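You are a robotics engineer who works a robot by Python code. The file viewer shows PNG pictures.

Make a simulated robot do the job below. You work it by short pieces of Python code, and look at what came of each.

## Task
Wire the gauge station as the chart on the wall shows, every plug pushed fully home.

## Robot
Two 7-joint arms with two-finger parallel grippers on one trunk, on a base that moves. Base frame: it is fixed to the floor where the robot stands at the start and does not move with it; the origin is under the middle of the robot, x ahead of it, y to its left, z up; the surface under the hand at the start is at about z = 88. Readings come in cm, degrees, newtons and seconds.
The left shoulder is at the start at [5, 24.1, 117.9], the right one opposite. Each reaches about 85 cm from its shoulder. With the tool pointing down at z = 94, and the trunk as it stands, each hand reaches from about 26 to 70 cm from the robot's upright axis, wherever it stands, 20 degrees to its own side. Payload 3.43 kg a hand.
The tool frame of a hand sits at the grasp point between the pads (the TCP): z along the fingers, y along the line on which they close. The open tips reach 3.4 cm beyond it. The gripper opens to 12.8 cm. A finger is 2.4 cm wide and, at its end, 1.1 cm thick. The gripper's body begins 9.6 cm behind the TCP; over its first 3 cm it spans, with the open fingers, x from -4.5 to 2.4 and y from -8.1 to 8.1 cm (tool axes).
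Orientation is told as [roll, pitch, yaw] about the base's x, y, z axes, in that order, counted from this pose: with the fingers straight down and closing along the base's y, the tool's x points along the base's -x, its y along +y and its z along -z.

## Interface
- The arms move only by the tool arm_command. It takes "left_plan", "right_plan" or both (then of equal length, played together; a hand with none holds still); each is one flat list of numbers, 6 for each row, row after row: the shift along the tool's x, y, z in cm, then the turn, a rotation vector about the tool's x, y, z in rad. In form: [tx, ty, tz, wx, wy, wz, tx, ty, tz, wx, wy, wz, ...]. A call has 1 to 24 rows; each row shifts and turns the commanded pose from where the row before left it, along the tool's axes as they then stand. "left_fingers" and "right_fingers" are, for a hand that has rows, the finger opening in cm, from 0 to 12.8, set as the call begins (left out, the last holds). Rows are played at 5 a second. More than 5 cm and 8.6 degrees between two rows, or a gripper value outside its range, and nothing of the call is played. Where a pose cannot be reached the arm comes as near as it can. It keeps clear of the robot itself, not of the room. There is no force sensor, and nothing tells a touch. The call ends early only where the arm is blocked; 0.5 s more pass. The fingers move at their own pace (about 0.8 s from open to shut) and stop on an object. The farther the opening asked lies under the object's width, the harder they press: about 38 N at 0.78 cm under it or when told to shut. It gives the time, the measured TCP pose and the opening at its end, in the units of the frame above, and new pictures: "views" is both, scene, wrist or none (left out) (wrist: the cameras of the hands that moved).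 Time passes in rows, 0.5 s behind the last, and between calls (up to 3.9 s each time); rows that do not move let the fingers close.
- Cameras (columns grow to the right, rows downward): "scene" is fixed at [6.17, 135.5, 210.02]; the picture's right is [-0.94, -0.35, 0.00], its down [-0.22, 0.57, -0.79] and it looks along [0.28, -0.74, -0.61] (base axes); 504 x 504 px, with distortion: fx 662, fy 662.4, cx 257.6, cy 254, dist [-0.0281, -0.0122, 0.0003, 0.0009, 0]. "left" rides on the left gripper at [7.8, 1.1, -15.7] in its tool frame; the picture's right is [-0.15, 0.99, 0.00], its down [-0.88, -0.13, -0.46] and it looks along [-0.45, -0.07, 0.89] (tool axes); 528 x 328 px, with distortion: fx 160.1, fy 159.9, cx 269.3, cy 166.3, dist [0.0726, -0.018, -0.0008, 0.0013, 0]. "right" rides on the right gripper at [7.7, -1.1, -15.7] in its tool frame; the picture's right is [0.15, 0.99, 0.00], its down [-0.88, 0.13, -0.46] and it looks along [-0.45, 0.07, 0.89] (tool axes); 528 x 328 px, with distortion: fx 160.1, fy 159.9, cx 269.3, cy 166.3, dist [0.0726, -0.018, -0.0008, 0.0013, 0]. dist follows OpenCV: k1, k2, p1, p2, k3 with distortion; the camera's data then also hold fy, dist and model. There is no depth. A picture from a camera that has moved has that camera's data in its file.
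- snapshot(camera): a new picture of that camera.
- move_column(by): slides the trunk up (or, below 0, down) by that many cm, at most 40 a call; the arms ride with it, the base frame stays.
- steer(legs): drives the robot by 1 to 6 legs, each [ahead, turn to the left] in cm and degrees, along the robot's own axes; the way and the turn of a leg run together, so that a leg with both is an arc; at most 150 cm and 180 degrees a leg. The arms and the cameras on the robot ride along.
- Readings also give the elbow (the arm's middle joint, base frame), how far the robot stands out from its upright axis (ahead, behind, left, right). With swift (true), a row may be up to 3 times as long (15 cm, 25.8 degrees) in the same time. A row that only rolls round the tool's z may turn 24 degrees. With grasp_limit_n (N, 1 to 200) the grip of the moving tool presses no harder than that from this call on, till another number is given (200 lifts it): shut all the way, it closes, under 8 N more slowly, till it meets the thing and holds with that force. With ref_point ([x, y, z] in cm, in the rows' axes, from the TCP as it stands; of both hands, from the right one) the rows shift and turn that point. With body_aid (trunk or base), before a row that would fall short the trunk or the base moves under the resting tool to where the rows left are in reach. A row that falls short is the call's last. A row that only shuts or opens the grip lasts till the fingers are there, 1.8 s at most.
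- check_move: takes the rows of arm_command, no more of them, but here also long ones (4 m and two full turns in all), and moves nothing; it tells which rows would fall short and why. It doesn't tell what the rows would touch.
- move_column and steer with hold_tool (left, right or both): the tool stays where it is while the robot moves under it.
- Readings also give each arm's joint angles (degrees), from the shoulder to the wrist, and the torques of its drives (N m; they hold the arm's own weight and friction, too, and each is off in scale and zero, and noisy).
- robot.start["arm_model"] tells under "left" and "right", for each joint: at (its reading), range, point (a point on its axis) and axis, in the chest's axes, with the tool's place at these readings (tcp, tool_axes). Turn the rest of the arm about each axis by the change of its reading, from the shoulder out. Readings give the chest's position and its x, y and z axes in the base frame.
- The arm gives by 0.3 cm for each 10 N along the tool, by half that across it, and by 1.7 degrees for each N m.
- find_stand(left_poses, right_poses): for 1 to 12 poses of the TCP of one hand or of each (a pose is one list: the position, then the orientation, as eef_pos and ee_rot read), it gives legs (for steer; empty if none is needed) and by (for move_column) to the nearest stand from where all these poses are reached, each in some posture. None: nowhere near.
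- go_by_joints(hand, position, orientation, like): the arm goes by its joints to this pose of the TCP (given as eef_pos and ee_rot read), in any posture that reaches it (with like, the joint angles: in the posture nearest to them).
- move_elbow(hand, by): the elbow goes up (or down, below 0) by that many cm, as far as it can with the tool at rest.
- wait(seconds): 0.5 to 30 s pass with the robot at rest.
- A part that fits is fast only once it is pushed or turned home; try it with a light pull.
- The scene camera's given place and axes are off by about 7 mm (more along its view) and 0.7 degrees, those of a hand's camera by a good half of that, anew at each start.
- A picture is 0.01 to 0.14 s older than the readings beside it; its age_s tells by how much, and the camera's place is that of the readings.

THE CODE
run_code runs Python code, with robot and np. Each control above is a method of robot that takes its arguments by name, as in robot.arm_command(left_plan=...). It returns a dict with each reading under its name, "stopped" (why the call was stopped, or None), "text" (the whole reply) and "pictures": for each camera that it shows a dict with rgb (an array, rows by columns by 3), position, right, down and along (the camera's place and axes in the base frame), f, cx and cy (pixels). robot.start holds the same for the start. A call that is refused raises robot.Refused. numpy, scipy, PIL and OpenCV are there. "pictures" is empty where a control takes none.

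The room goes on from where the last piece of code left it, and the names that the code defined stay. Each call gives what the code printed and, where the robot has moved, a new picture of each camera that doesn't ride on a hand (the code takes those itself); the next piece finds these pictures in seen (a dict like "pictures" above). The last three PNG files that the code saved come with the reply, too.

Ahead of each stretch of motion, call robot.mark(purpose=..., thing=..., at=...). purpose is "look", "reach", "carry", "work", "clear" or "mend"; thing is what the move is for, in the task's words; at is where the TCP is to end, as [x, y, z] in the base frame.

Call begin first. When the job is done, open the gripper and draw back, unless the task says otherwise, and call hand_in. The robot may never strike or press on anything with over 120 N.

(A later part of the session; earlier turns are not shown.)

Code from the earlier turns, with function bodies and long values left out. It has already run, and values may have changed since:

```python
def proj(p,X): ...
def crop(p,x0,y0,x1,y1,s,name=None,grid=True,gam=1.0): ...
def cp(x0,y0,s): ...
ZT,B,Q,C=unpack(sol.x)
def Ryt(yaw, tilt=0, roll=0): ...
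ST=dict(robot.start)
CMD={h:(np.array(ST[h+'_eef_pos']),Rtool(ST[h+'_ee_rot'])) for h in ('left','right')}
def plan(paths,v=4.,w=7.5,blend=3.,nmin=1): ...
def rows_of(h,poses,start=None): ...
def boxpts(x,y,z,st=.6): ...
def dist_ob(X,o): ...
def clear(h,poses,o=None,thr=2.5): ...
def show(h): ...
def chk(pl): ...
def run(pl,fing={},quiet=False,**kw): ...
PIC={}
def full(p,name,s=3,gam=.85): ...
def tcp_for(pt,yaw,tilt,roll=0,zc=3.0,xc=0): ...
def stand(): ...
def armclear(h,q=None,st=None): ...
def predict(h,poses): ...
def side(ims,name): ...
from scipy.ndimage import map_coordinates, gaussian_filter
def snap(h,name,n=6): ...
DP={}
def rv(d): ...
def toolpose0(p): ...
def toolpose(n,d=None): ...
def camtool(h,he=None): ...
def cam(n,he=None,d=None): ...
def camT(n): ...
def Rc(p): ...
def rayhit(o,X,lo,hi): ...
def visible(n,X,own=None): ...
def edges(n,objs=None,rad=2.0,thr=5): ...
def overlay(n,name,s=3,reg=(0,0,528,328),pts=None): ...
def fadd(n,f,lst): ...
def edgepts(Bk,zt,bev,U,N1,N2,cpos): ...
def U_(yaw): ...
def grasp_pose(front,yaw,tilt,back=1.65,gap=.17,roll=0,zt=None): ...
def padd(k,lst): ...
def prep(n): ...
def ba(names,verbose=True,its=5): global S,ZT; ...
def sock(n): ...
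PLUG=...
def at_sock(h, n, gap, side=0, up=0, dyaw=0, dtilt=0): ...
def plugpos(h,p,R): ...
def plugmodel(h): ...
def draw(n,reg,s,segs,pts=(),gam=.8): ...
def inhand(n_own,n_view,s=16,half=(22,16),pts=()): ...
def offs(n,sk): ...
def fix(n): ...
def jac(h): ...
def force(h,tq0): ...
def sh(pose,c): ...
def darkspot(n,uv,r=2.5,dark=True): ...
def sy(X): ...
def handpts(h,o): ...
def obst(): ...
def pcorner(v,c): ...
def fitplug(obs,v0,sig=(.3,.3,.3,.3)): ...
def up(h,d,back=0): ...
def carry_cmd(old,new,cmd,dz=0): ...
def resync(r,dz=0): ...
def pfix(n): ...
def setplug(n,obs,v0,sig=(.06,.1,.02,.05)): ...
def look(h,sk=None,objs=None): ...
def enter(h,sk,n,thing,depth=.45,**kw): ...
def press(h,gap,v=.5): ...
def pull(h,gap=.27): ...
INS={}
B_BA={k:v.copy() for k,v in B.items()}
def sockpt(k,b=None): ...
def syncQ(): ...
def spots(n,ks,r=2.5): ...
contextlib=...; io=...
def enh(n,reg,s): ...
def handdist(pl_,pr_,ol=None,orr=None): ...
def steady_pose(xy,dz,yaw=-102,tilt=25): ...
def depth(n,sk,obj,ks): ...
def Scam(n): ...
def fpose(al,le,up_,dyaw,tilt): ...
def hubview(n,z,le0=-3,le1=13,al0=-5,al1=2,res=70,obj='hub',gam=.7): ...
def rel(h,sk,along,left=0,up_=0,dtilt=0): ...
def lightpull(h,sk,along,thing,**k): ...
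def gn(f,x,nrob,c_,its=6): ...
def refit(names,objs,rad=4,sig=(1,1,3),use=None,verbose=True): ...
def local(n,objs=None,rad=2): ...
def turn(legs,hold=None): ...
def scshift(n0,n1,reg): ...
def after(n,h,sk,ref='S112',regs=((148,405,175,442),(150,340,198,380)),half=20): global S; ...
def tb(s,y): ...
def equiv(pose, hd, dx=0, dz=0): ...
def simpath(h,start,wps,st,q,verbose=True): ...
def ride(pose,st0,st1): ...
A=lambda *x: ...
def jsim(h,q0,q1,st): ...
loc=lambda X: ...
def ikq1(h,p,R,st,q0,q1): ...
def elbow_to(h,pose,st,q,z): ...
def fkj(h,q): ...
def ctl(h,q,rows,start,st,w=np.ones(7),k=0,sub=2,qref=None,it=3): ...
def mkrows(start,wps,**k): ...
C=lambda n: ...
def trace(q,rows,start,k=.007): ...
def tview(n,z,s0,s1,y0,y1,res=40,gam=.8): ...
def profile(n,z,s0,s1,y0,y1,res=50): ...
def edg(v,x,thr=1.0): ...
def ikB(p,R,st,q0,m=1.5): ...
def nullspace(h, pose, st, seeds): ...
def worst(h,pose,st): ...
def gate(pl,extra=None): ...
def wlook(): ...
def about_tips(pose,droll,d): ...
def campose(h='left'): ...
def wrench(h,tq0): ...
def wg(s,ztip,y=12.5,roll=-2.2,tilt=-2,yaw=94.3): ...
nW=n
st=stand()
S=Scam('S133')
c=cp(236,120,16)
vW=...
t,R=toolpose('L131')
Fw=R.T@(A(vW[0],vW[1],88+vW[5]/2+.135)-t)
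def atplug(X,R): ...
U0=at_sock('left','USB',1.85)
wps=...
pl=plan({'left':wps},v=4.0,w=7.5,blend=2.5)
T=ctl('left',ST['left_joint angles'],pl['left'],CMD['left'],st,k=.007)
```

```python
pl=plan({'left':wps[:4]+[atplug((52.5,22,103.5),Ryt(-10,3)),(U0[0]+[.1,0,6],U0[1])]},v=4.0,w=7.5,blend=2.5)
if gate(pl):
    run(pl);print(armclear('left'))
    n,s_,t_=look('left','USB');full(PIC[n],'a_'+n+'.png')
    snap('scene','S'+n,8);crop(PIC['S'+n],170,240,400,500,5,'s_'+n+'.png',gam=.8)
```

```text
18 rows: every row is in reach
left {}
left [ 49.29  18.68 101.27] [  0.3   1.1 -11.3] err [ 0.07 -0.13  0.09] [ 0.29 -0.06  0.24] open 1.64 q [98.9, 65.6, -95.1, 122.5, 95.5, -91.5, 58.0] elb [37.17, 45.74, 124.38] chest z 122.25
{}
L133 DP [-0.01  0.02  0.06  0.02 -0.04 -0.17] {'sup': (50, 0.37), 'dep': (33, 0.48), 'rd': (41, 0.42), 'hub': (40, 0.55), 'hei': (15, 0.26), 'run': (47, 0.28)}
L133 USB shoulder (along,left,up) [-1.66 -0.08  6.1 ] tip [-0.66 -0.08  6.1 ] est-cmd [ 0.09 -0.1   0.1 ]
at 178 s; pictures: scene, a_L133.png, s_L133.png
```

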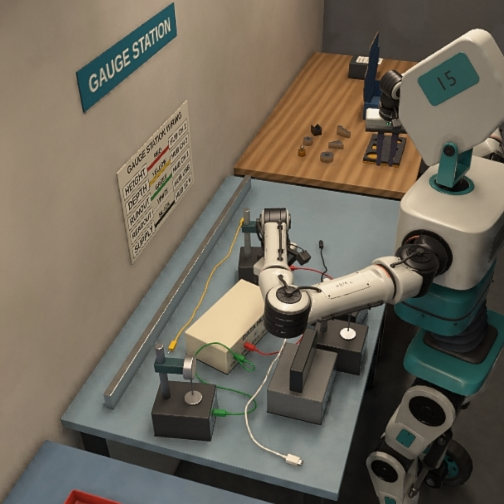

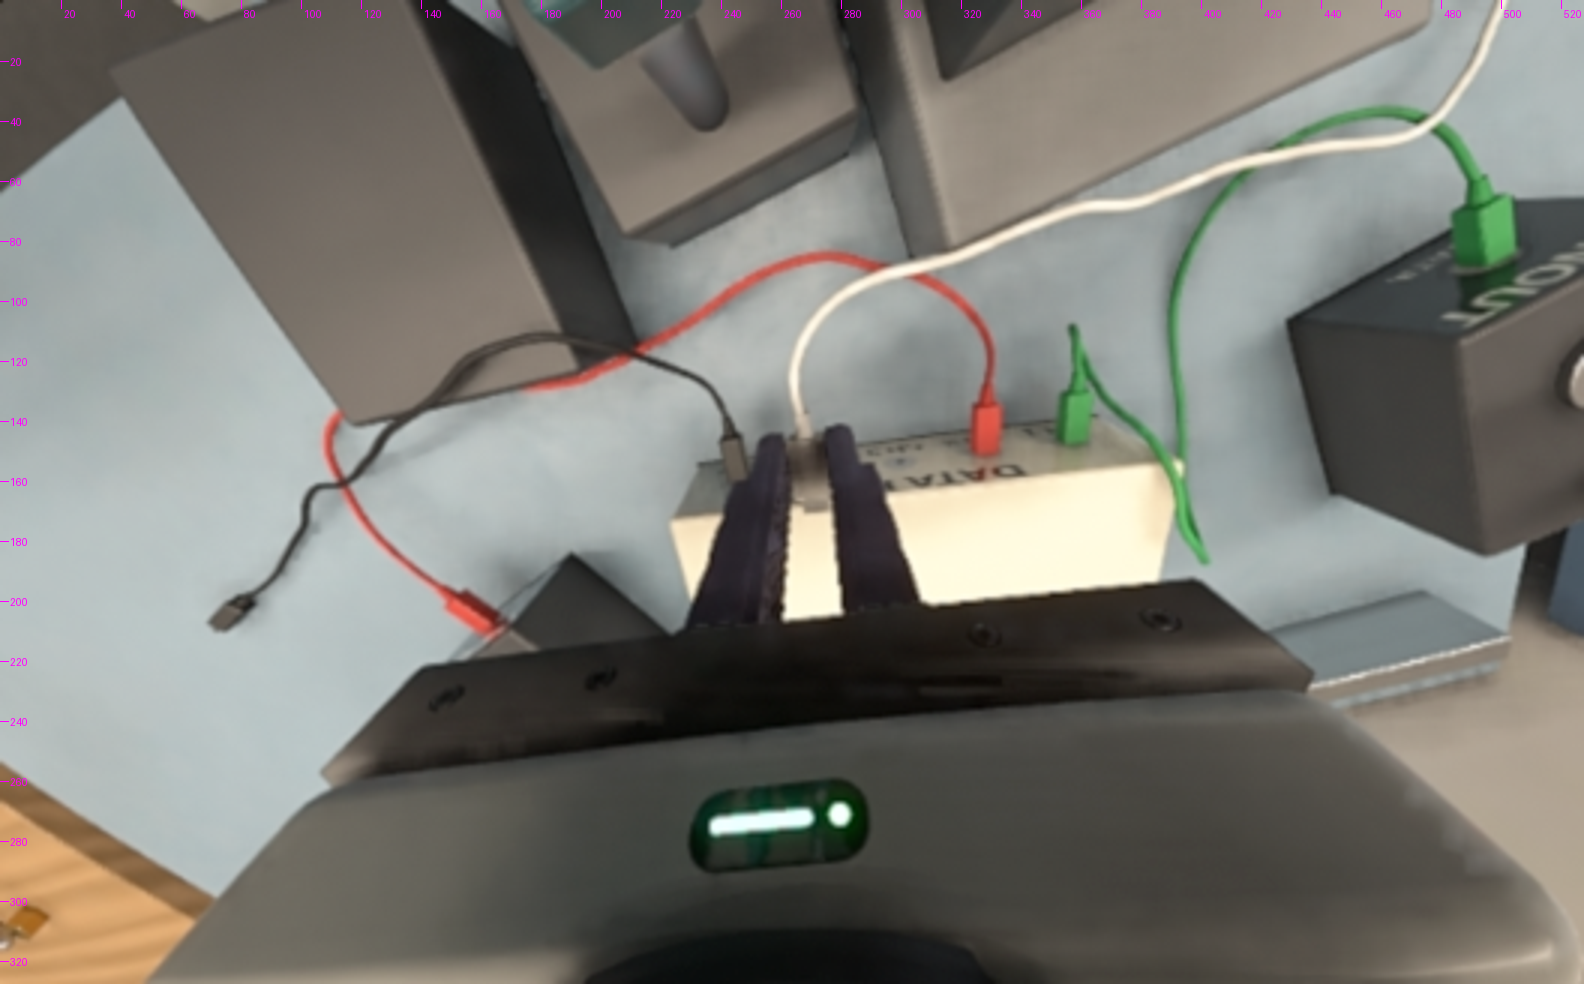

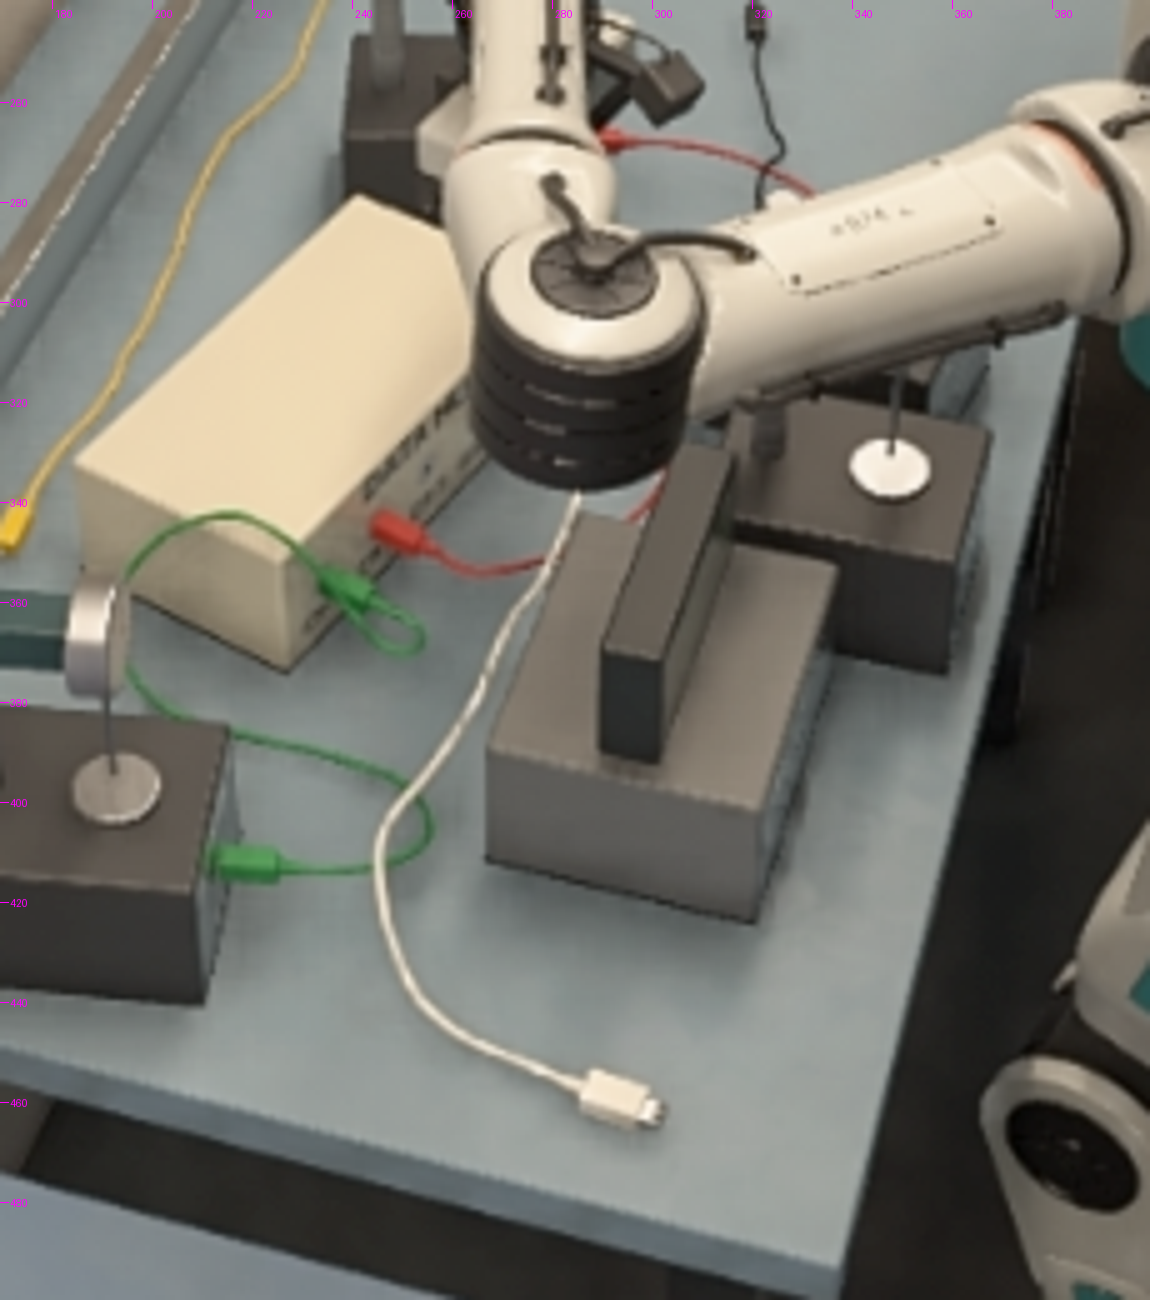

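```python
refit(['L133','L119','L112'],['hub'],2);spots(n,['CH3'],2.5);refit(['L133','L119','L112'],['hub'],1.5);offs(n,'USB')
c_=fix(n);U0=sh(at_sock('left','USB',1.75),c_)
pl=plan({'left':[(U0[0]+[0,0,2.5],U0[1]),U0]},v=2,blend=1,nmin=4)
if gate(pl):
    run(pl);print(armclear('left'))
    n,s_,t_=look('left','USB');snap('left',n,16);full(PIC[n],'a_'+n+'.png')
    side([enh(n,(250,136,292,190),16),inhand(n,n,16,(21,27),[Q['USB']])],'d_'+n+'.png')
    snap('scene','S'+n,12);S=Scam('S'+n);crop(PIC['S'+n],230,270,310,360,12,'s_'+n+'.png',gam=.8)
```

```text
hub [ 53.6   22.71 -11.74] moved [ 0.77 -0.32  2.18]
L133 DP [-0.    0.03  0.06  0.01 -0.04 -0.15] {'sup': (50, 0.36), 'dep': (35, 0.46), 'rd': (41, 0.41), 'hub': (42, 0.39), 'hei': (16, 0.26), 'run': (47, 0.25)}
L119 DP [-0.05  0.12 -0.04  0.05 -0.15  0.12] {'dep': (24, 0.46), 'rd': (79, 0.28), 'hub': (94, 0.21), 'run': (31, 0.16), 'disp': (35, 0.48)}
L112 DP [-0.11  0.06 -0.06  0.09  0.04  0.15] {'rd': (33, 0.18), 'hub': (54, 0.49), 'run': (7, 0.22)}
CH3 [299.71 153.82] [-0.06 -0.54]
hub [ 53.57  22.72 -11.85] moved [ 0.73 -0.31  2.07]
L133 DP [ 0.    0.03  0.07  0.01 -0.07 -0.15] {'sup': (52, 0.36), 'dep': (35, 0.41), 'rd': (40, 0.48), 'hub': (41, 0.27), 'hei': (16, 0.24), 'run': (46, 0.26)}
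L119 DP [-0.09  0.1  -0.05  0.05 -0.17  0.06] {'dep': (24, 0.56), 'rd': (81, 0.26), 'hub': (94, 0.19), 'run': (31, 0.15), 'disp': (35, 0.5)}
L112 DP [-0.11  0.06 -0.07  0.1   0.05  0.15] {'rd': (33, 0.17), 'hub': (54, 0.53), 'run': (7, 0.21)}
L133 USB shoulder (along,left,up) [-1.57 -0.19  6.11] tip [-0.57 -0.19  6.11] est-cmd [ 0.11 -0.09  0.11]
4 rows: every row is in reach
left {('finger', 'hub'): (2.42, 3), ('cam', 'deppost'): (1.67, 3)}
left [49.23 18.93 95.15] [  0.3   1.2 -11.3] err [ 0.14 -0.11  0.07] [0.31 0.04 0.55] open 1.64 q [93.1, 65.6, -100.7, 122.4, 87.7, -83.5, 58.0] elb [37.2, 45.83, 122.99] chest z 122.26
{}
L134 DP [ 0.03 -0.08  0.03 -0.07  0.03 -0.27] {'sup': (37, 0.29), 'dep': (36, 0.36), 'rd': (25, 0.67), 'hub': (22, 0.83), 'run': (23, 0.72)}
L134 USB shoulder (along,left,up) [-1.62  0.   -0.  ] tip [-0.62  0.01 -0.01] est-cmd [ 0.24 -0.09  0.1 ]
at 179 s; pictures: scene, a_L134.png, d_L134.png, s_L134.png
```

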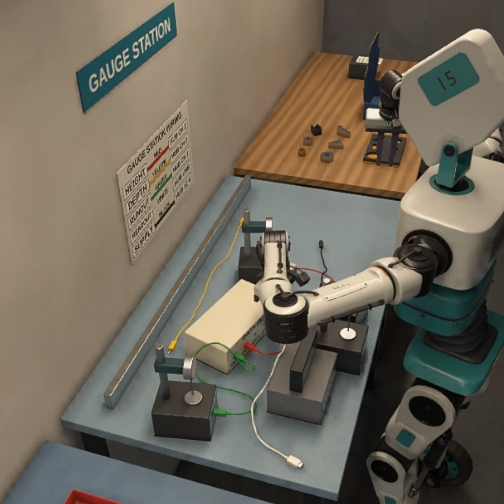

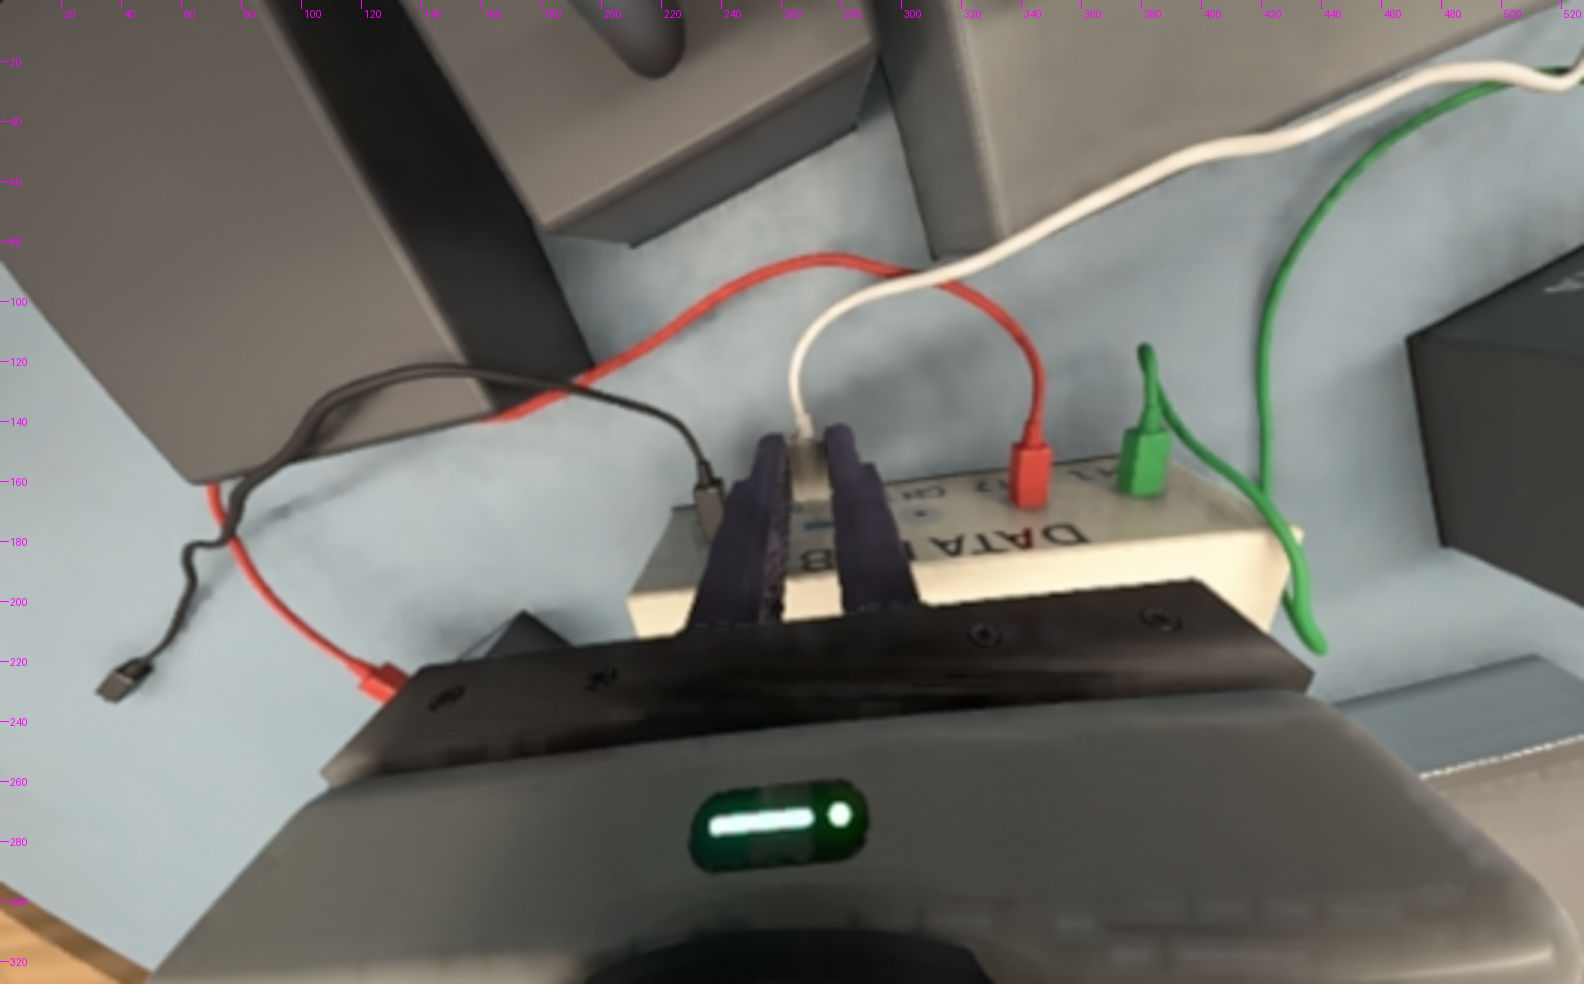

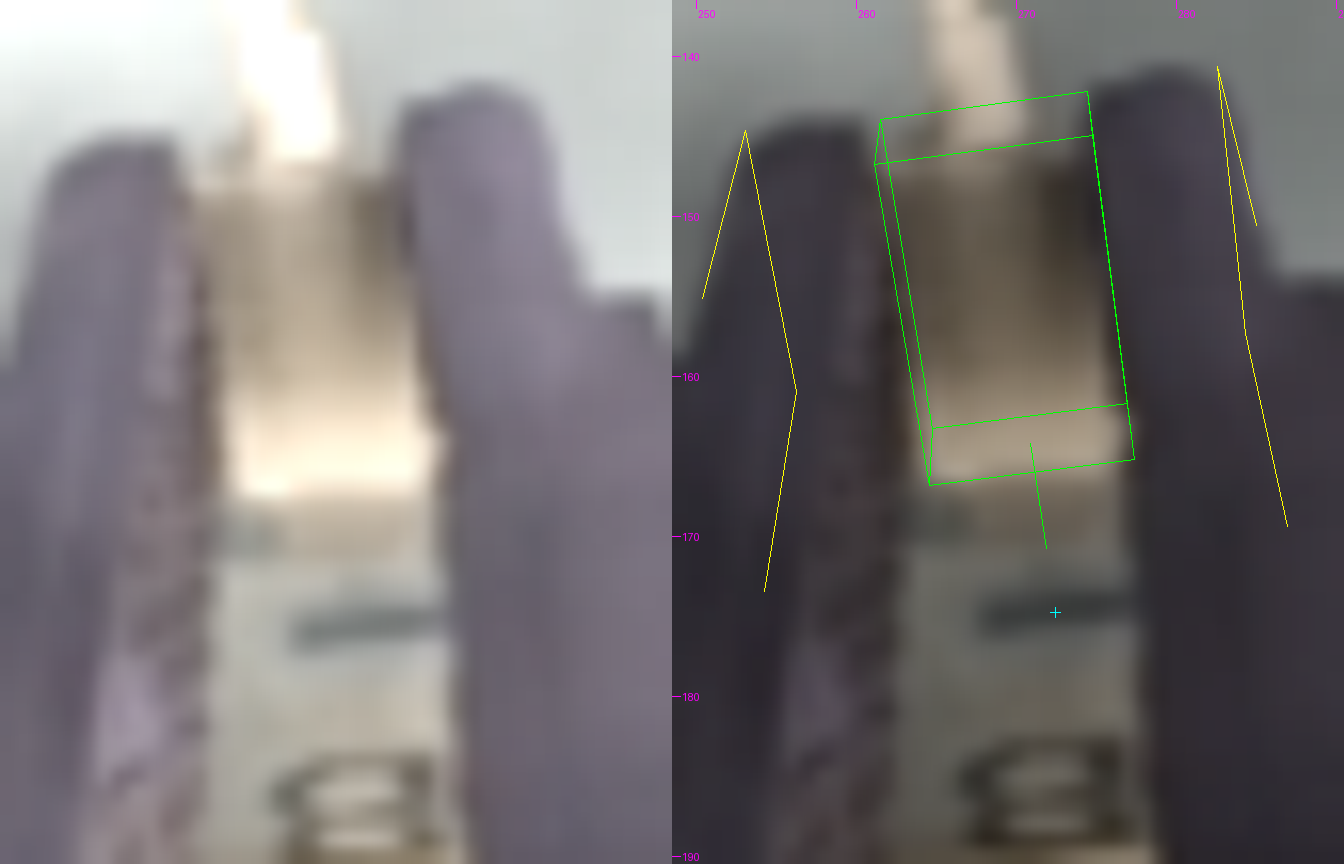

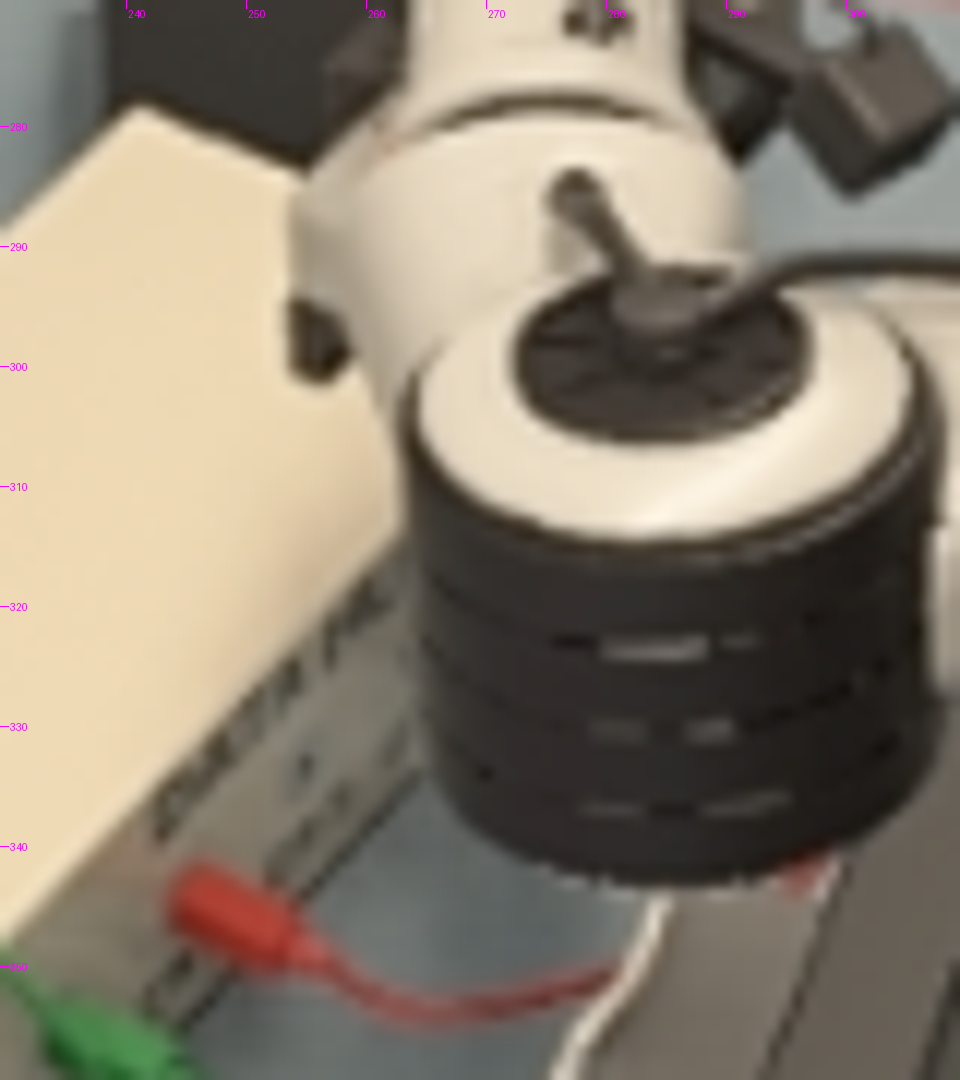

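```python
def edgeline(n,xs,y0,slope,xc,r=1.8,ch=None,sign=0,ridge=False):
    im=PIC[n]['f32'].mean(2) if ch is None else PIC[n]['f32']@np.array(ch,float);P=[]
    for x in xs:
        yy=y0+slope*(x-xc)+np.arange(-r,r+.01,.05);v=map_coordinates(im,[yy,np.full_like(yy,x)],order=3)
        if ridge: g_=np.clip((v[0]+v[-1])/2-v,0,None)
        else: g_=np.gradient(v)*sign;g_=np.clip(g_-.35*g_.max(),0,None)
        P.append((x,(g_*yy).sum()/g_.sum()))
    P=np.array(P);k=np.polyfit(P[:,0]-xc,P[:,1],1);return k.round(3),(P[:,1]-np.polyval(k,P[:,0]-xc)).std().round(3)
print('L134 front',edgeline('L134',range(266,276),166.2,-.08,270.5,sign=-1))
print('L134 rear',edgeline('L134',list(range(263,265))+list(range(271,274)),147,-.1,268,sign=-1))
print('L134 slot',edgeline('L134',range(269,276),174.7,-.11,272.4,r=2.4,ridge=True))
print('L132 tip',edgeline('L132',range(269,276),170.8,-.06,272,sign=-1))
print('L132 rear',edgeline('L132',range(264,274),147.5,-.1,268,sign=1,r=1.2))
print('L131 front',edgeline('L131',range(266,274),166,-.08,270.5,sign=-1))
print('L130 front',edgeline('L130',range(266,274),165.7,-.08,270.5,sign=-1))
print('L125 front',edgeline('L125',range(266,274),165,-.1,270.5,sign=-1))
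print('L124 front',edgeline('L124',range(267,275),163,-.1,271,sign=-1))
def slope_model(n,roll):
    t,R=toolpose(n);Rt=Ryt(0,-1.1,roll);u,v,w=Rt.T@[1,0,0],Rt.T@[0,1,0],Rt.T@[0,0,1];F=PLUG['left']['F'];out=[]
    for C_ in (F+.55*w,F+.55*w-2.77*u,F+.22*w+1.0*u):
        uv=proj(cam(n),np.array([t+R@(C_-.6*v),t+R@(C_+.6*v)]));out.append((round((uv[1,1]-uv[0,1])/(uv[1,0]-uv[0,0]),3),uv.mean(0).round(1)))
    return out
for ro in (0,-2.3,-4,-9.2): print(ro,slope_model('L134',ro))
uv=proj(cam('L134'),np.array([Q['USB']-.6*U_(B['hub'][2]+90),Q['USB']+.6*U_(B['hub'][2]+90)]));print((uv[1,1]-uv[0,1])/(uv[1,0]-uv[0,0]))
side([crop(PIC[k],256,140,284,176,14,gam=1.) for k in ('L130','L131','L132','L134')],'e_L134.png')
```

```text
L134 front (array([ -0.06, 166.35]), np.float64(0.112))
L134 rear (array([ -0.15, 147.03]), np.float64(0.325))
L134 slot (array([ -0.11, 174.52]), np.float64(0.089))
L132 tip (array([ -0.07, 170.61]), np.float64(0.055))
L132 rear (array([ -0.14, 147.76]), np.float64(0.087))
L131 front (array([ -0.1 , 166.16]), np.float64(0.069))
L130 front (array([ -0.05, 165.63]), np.float64(0.049))
L125 front (array([ -0.09, 164.89]), np.float64(0.023))
L124 front (array([ -0.13, 162.73]), np.float64(0.074))
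0 [(np.float64(-0.127), array([271., 166.])), (np.float64(-0.135), array([268. , 145.9])), (np.float64(-0.124), array([271.9, 171.5]))]
-2.3 [(np.float64(-0.109), array([270.8, 166. ])), (np.float64(-0.121), array([267.8, 145.9])), (np.float64(-0.105), array([271.9, 171.5]))]
-4 [(np.float64(-0.096), array([270.7, 166. ])), (np.float64(-0.112), array([267.7, 145.9])), (np.float64(-0.091), array([271.8, 171.5]))]
-9.2 [(np.float64(-0.055), array([270.3, 166.1])), (np.float64(-0.081), array([267.3, 146. ])), (np.float64(-0.048), array([271.7, 171.6]))]
-0.12123853489626388
at 179 s; pictures: e_L134.png
```

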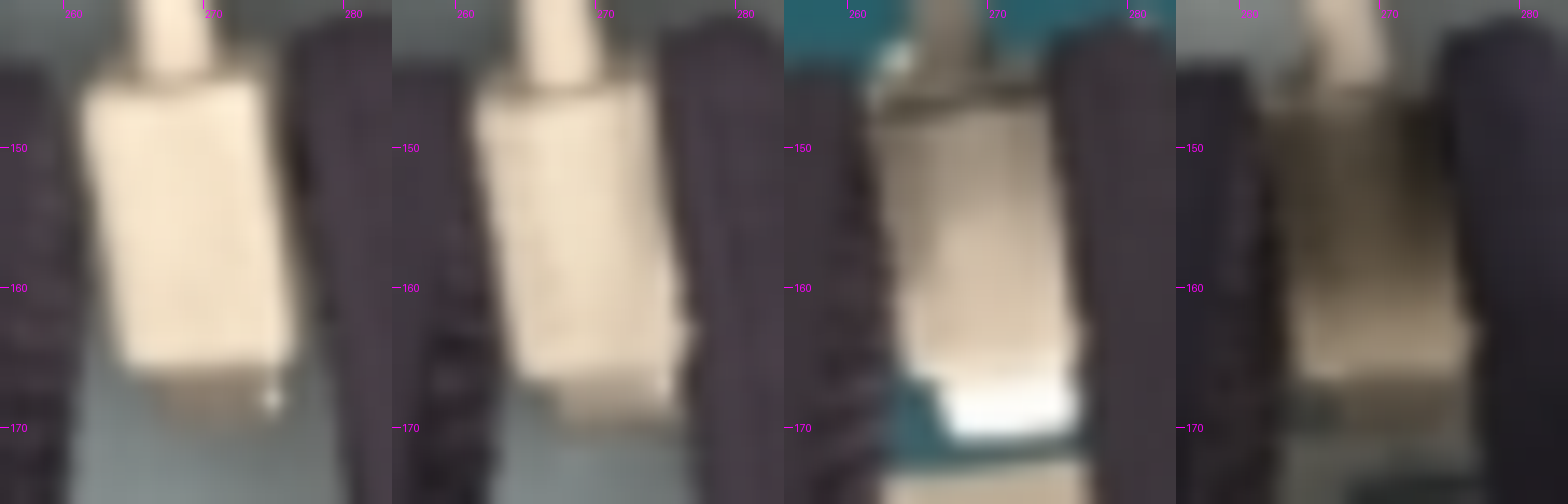

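```python
PLUG['left'].update(F=A(-1.86,0,3.2),roll=-3.2,pin=.9)
spots(n,['CH3'],3);refit([n,'L133'],['hub'],1.5);offs(n,'USB');print(proj(cam(n),Q['USB']))
print(clear('left',[at_sock('left','USB',1.2),at_sock('left','USB',0)]))
snap('scene','S134',12)
n,Fz,tip=enter('left','USB',n,'white plug into HUB USB',depth=.42)
side([enh(n,(250,136,292,190),16),inhand(n,n,16,(21,27),[Q['USB']])],'d_'+n+'.png')
```

```text
CH3 [306.34 170.6 ] [0.03 0.17]
hub [ 53.57  22.74 -11.51] moved [ 0.73 -0.29  2.41]
L134 DP [ 0.02 -0.07  0.03 -0.08  0.03 -0.24] {'sup': (37, 0.29), 'dep': (34, 0.27), 'rd': (25, 0.82), 'hub': (23, 0.55), 'run': (23, 0.56)}
L133 DP [ 0.01  0.04  0.07 -0.02 -0.06 -0.13] {'sup': (52, 0.34), 'dep': (35, 0.42), 'rd': (40, 0.45), 'hub': (41, 0.28), 'hei': (16, 0.3), 'run': (46, 0.25)}
L134 USB shoulder (along,left,up) [-1.63 -0.   -0.01] tip [-0.73 -0.   -0.01] est-cmd [ 0.22 -0.08  0.1 ]
[[272.58 175.03]]
{('finger', 'hub'): (0.6, 1)}
left [50.27 18.85 95.23] [ -3.    1.6 -11.5] err [ 0.02 -0.13  0.15] [0.3  0.45 0.07] open 1.64 q [92.4, 66.5, -99.7, 119.4, 90.2, -81.6, 53.7] elb [36.9, 46.18, 122.52] chest z 122.23
force [ 6.44 -3.67 -0.41] 7.040757338174572
L135 DP [-0.04  0.08  0.03 -0.05 -0.05 -0.21] {'sup': (36, 0.23), 'dep': (25, 0.42), 'rd': (24, 0.92), 'hub': (34, 0.41), 'hei': (4, 0.32), 'run': (18, 0.52)}
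L135 USB shoulder (along,left,up) [-0.81 -0.03  0.07] tip [ 0.09 -0.04  0.06] est-cmd [-0.11 -0.12  0.17]
at 180 s; pictures: scene, d_L135.png
```

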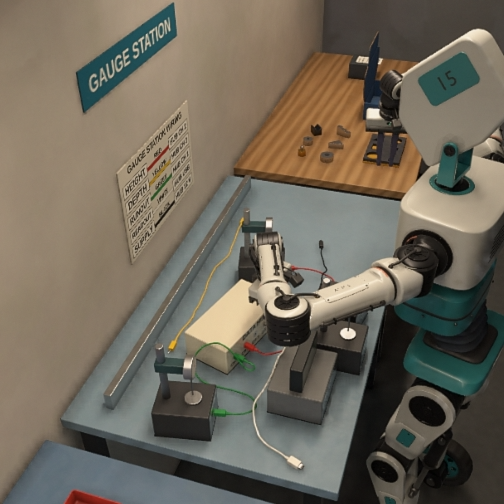

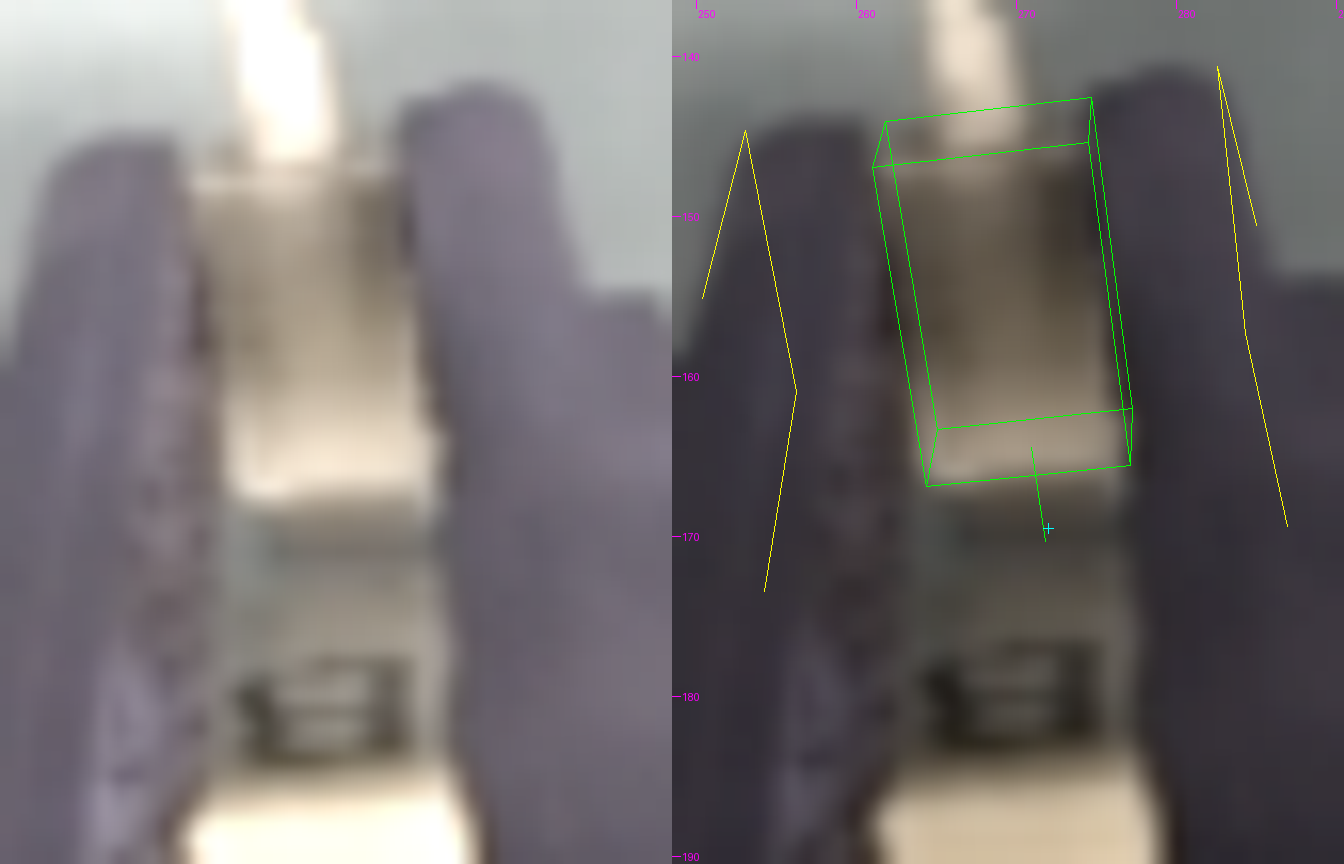

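```python
sk,c_,kw,thing=INS['left'];INS['left']=(sk,c_,dict(up=-.12,side=.03,dtilt=.5),thing);n0=n
n,Fz,s_=press('left',.15,.3)
snap('scene','S'+n,12);print('hub',scshift('S134','S'+n,(182,300,240,378)),'B',scshift(n0,n,(266,174,276,188)),'DATA',scshift(n0,n,(300,160,370,190)))
side([enh(n0,(250,150,292,190),16),enh(n,(250,150,292,190),16)],'d_'+n+'.png')
```

```text
left [50.47 18.86 95.15] [ -3.1   1.5 -11.5] err [-0.08 -0.09  0.21] [0.28 0.86 0.05] open 1.64 q [92.2, 66.4, -99.6, 119.0, 90.2, -81.5, 53.3] elb [37.35, 46.21, 122.65] chest z 122.28
force [ 9.84 -4.81 -5.32] 10.60217068172531
L136 DP [-0.14  0.04  0.06 -0.1  -0.04 -0.15] {'sup': (34, 0.25), 'dep': (24, 0.46), 'rd': (23, 0.51), 'hub': (37, 0.49), 'hei': (5, 0.36), 'run': (18, 0.35)}
L136 USB shoulder (along,left,up) [-0.63 -0.01  0.07] tip [ 0.27 -0.01  0.07] est-cmd [-0.26 -0.12  0.29]
hub (array([-0.02, -0.03]), 0.999) B (array([-0.56, -1.4 ]), 0.989) DATA (array([-0.34, -1.6 ]), 0.993)
at 181 s; pictures: scene, d_L136.png
```

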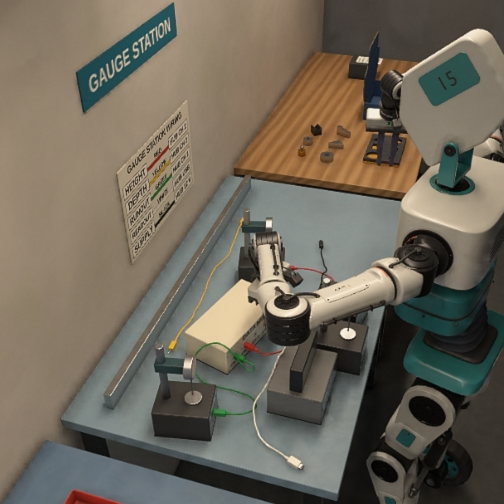

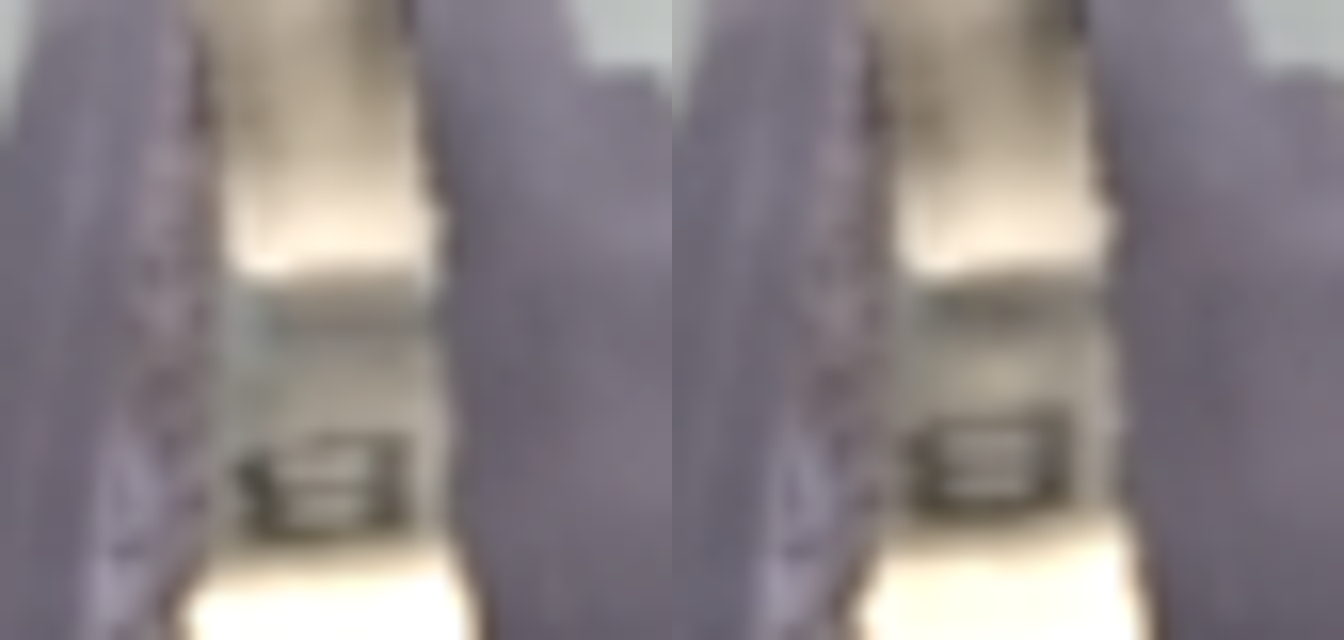

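```python
INS['left']=(sk,c_,dict(up=-.05,side=.04,dtilt=1.1),thing);n0=n
n,Fz,s_=press('left',-.85,.45)
snap('scene','S'+n,12);print('hub',scshift('S134','S'+n,(182,300,240,378)),'B',scshift(n0,n,(266,170,276,186)),'DATA',scshift(n0,n,(300,158,370,188)))
side([enh(n0,(250,150,292,190),16),enh(n,(250,150,292,190),16)],'d_'+n+'.png')
hubview(n,92.5,-11,12,-5,2,60).save('h_'+n+'.png')
```

```text
left [50.94 18.68 95.25] [ -3.1   1.5 -11.4] err [-0.56 -0.09  0.26] [0.4  1.45 0.11] open 1.64 q [92.0, 65.8, -99.3, 117.7, 90.5, -81.3, 52.7] elb [37.29, 46.13, 122.71] chest z 122.27
force [16.81 -3.17 -0.83] 17.103259093642166
L137 DP [-0.13  0.13  0.01 -0.09 -0.06 -0.14] {'sup': (35, 0.22), 'dep': (19, 0.85), 'rd': (23, 0.64), 'hub': (38, 0.4), 'hei': (8, 0.41), 'run': (19, 0.22)}
L137 USB shoulder (along,left,up) [-0.11 -0.02  0.06] tip [ 0.79 -0.02  0.06] est-cmd [-0.73 -0.15  0.21]
hub (array([-0. , -0.1]), 0.996) B (array([-0.34, -3.46]), 0.932) DATA (array([-0.23, -3.8 ]), 0.982)
at 182 s; pictures: scene, d_L137.png, h_L137.png
```

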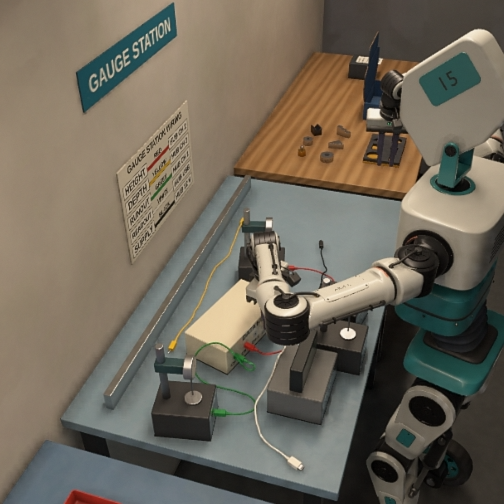

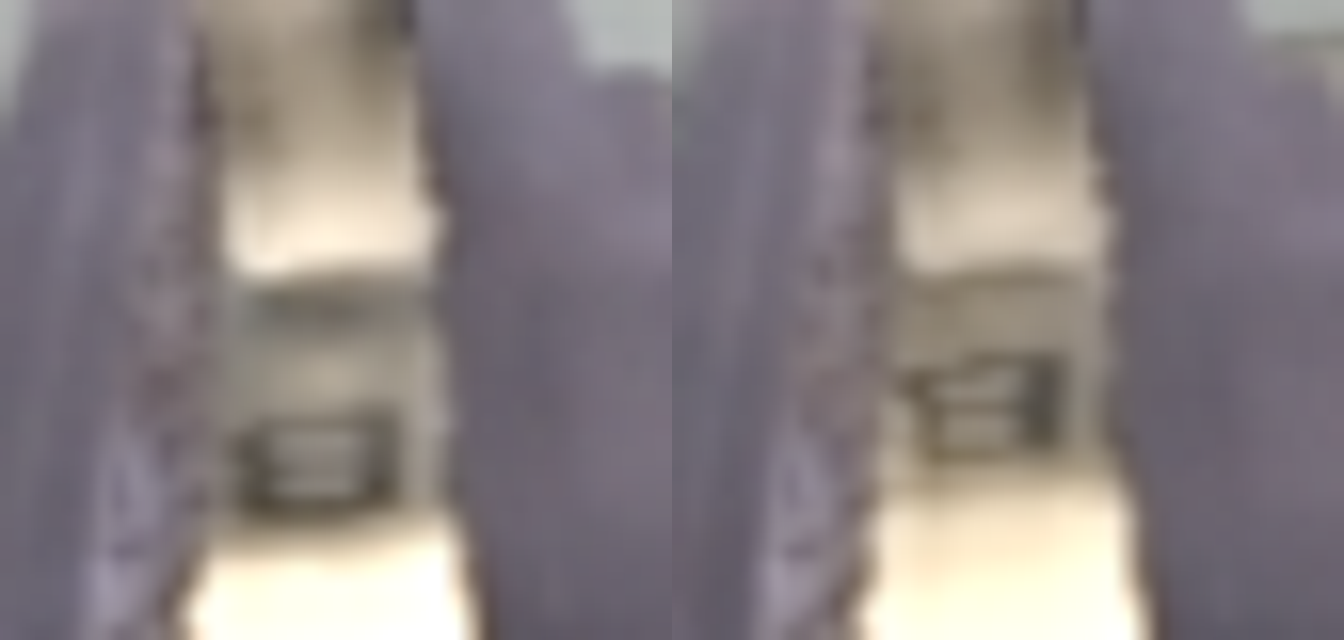

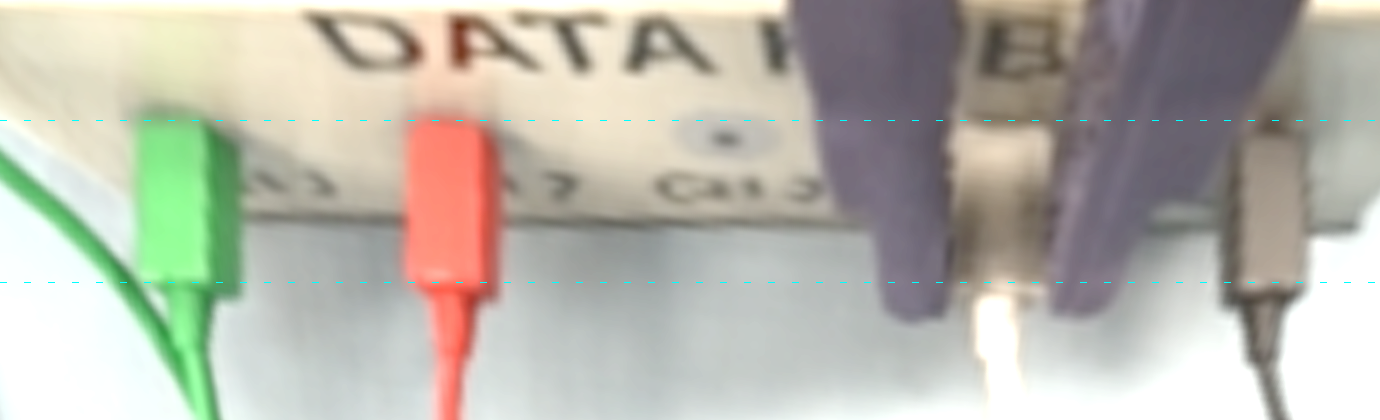

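```python
INS['left']=(sk,c_,dict(up=-.15,side=.04,dtilt=1.5),thing);n0=n
n,Fz,s_=press('left',-1.17,.3)
snap('scene','S'+n,12);print('hub',scshift('S134','S'+n,(182,300,240,378)),scshift('S134','S'+n,(215,275,250,300)),'B',scshift(n0,n,(266,168,276,183)),'DATA',scshift(n0,n,(300,158,370,185)))
side([enh(n0,(250,150,292,190),16),enh(n,(250,150,292,190),16)],'d_'+n+'.png')
hubview(n,92.5,-11,12,-5,2,60).save('h_'+n+'.png')
```

```text
left [51.17 18.6  95.25] [ -3.3   1.  -11.7] err [-0.62 -0.11  0.37] [ 0.18  1.39 -0.21] open 1.63 q [91.8, 65.7, -99.2, 117.5, 90.1, -81.0, 52.4] elb [37.53, 45.79, 122.2] chest z 122.27
force [18.41 -3.85 -2.91] 18.80984456326184
L138 DP [-0.16  0.08 -0.01 -0.12  0.    0.03] {'sup': (37, 0.26), 'dep': (19, 1.16), 'rd': (20, 1.01), 'hub': (30, 0.4), 'hei': (7, 0.38), 'run': (17, 0.18)}
L138 USB shoulder (along,left,up) [ 0.14 -0.08  0.03] tip [ 1.04 -0.08  0.03] est-cmd [-0.81 -0.2   0.28]
hub (array([-0.07, -0.24]), 0.993) (array([-2.1, -0.4]), 0.904) B (array([-0.15,  0.24]), 0.991) DATA (array([-0.04, -0.86]), 0.992)
at 183 s; pictures: scene, d_L138.png, h_L138.png
```

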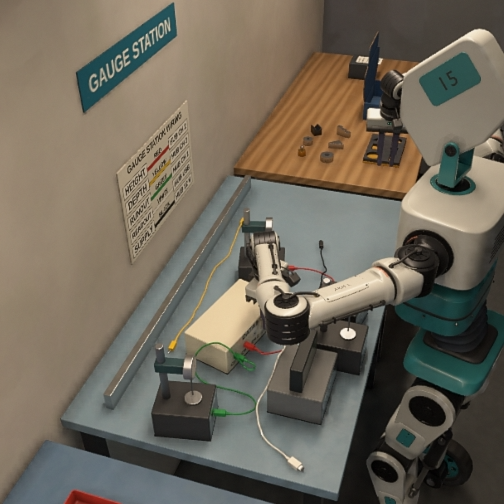

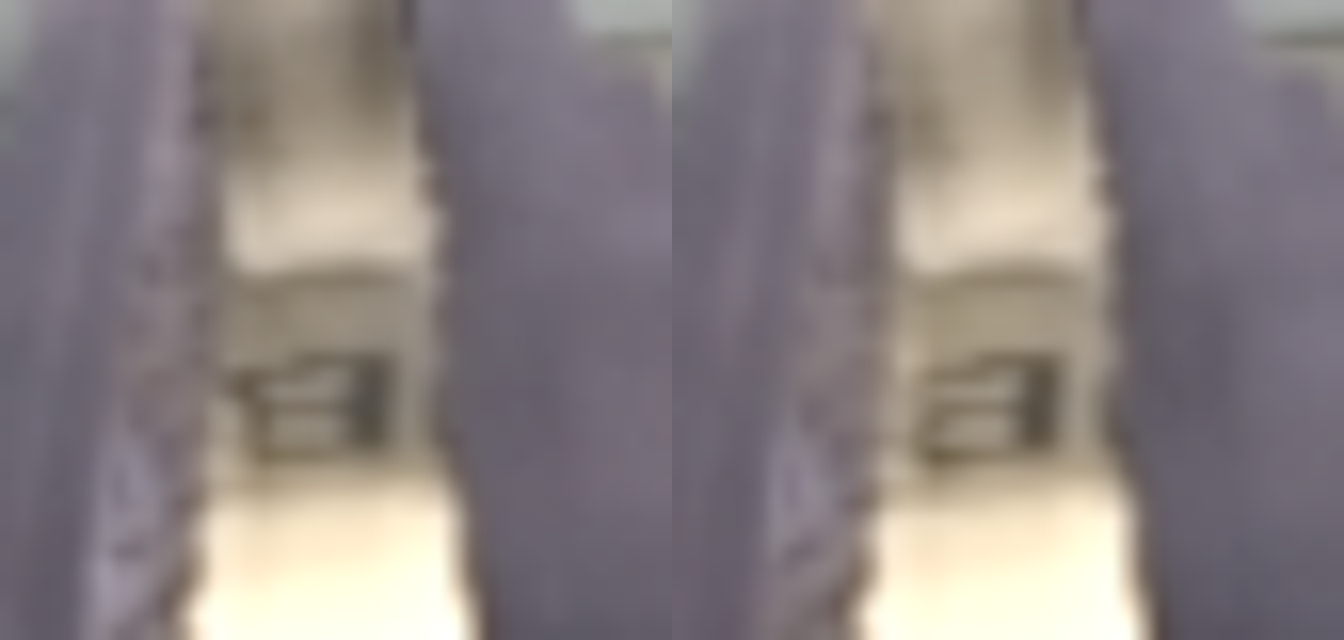

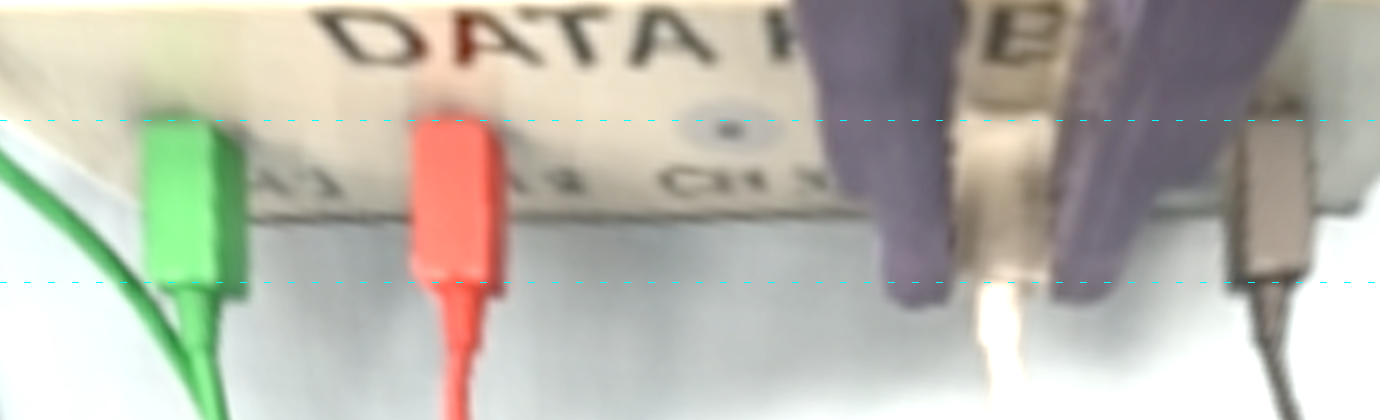

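```python
n0=n
n=lightpull('left','USB',-1.2,'white plug in HUB USB',up_=.17,dtilt=-1.3);local(n,['sup','dep','rd','run']);
with contextlib.redirect_stdout(io.StringIO()):
    refit([n],['hub'],3);spots(n,['CH3'],3);refit([n],['hub'],1.5)
print(B['hub'][:3],B['hub'][:3]-B_BA['hub'][:3]);offs(n,'USB')
print('B',scshift(n0,n,(266,168,276,183)))
hubview(n,92.5,-11,12,-5,2,60).save('h_'+n+'.png')
```

```text
left [51.14 18.6  95.24] [ -3.4   0.6 -11.3] err [ 0.45 -0.33  0.15] [-0.26 -0.26  0.19] open 1.63 q [91.8, 66.4, -99.0, 118.7, 89.5, -80.7, 53.3] elb [37.16, 46.1, 122.65] chest z 122.25
force [-1.53  3.06  1.21] -2.105725426428773
L139 DP [-0.03  0.06  0.03  0.01 -0.05 -0.35] {'sup': (32, 0.14), 'dep': (19, 0.61), 'rd': (17, 0.98), 'run': (17, 0.56)}
[ 53.75  22.57 -10.73] [ 0.91 -0.45  3.19]
L139 USB shoulder (along,left,up) [-0.08  0.03  0.07] tip [0.82 0.02 0.08] est-cmd [ 0.44 -0.22  0.15]
B (array([0.11, 0.23]), 0.988)
at 184 s; pictures: scene, h_L139.png
```

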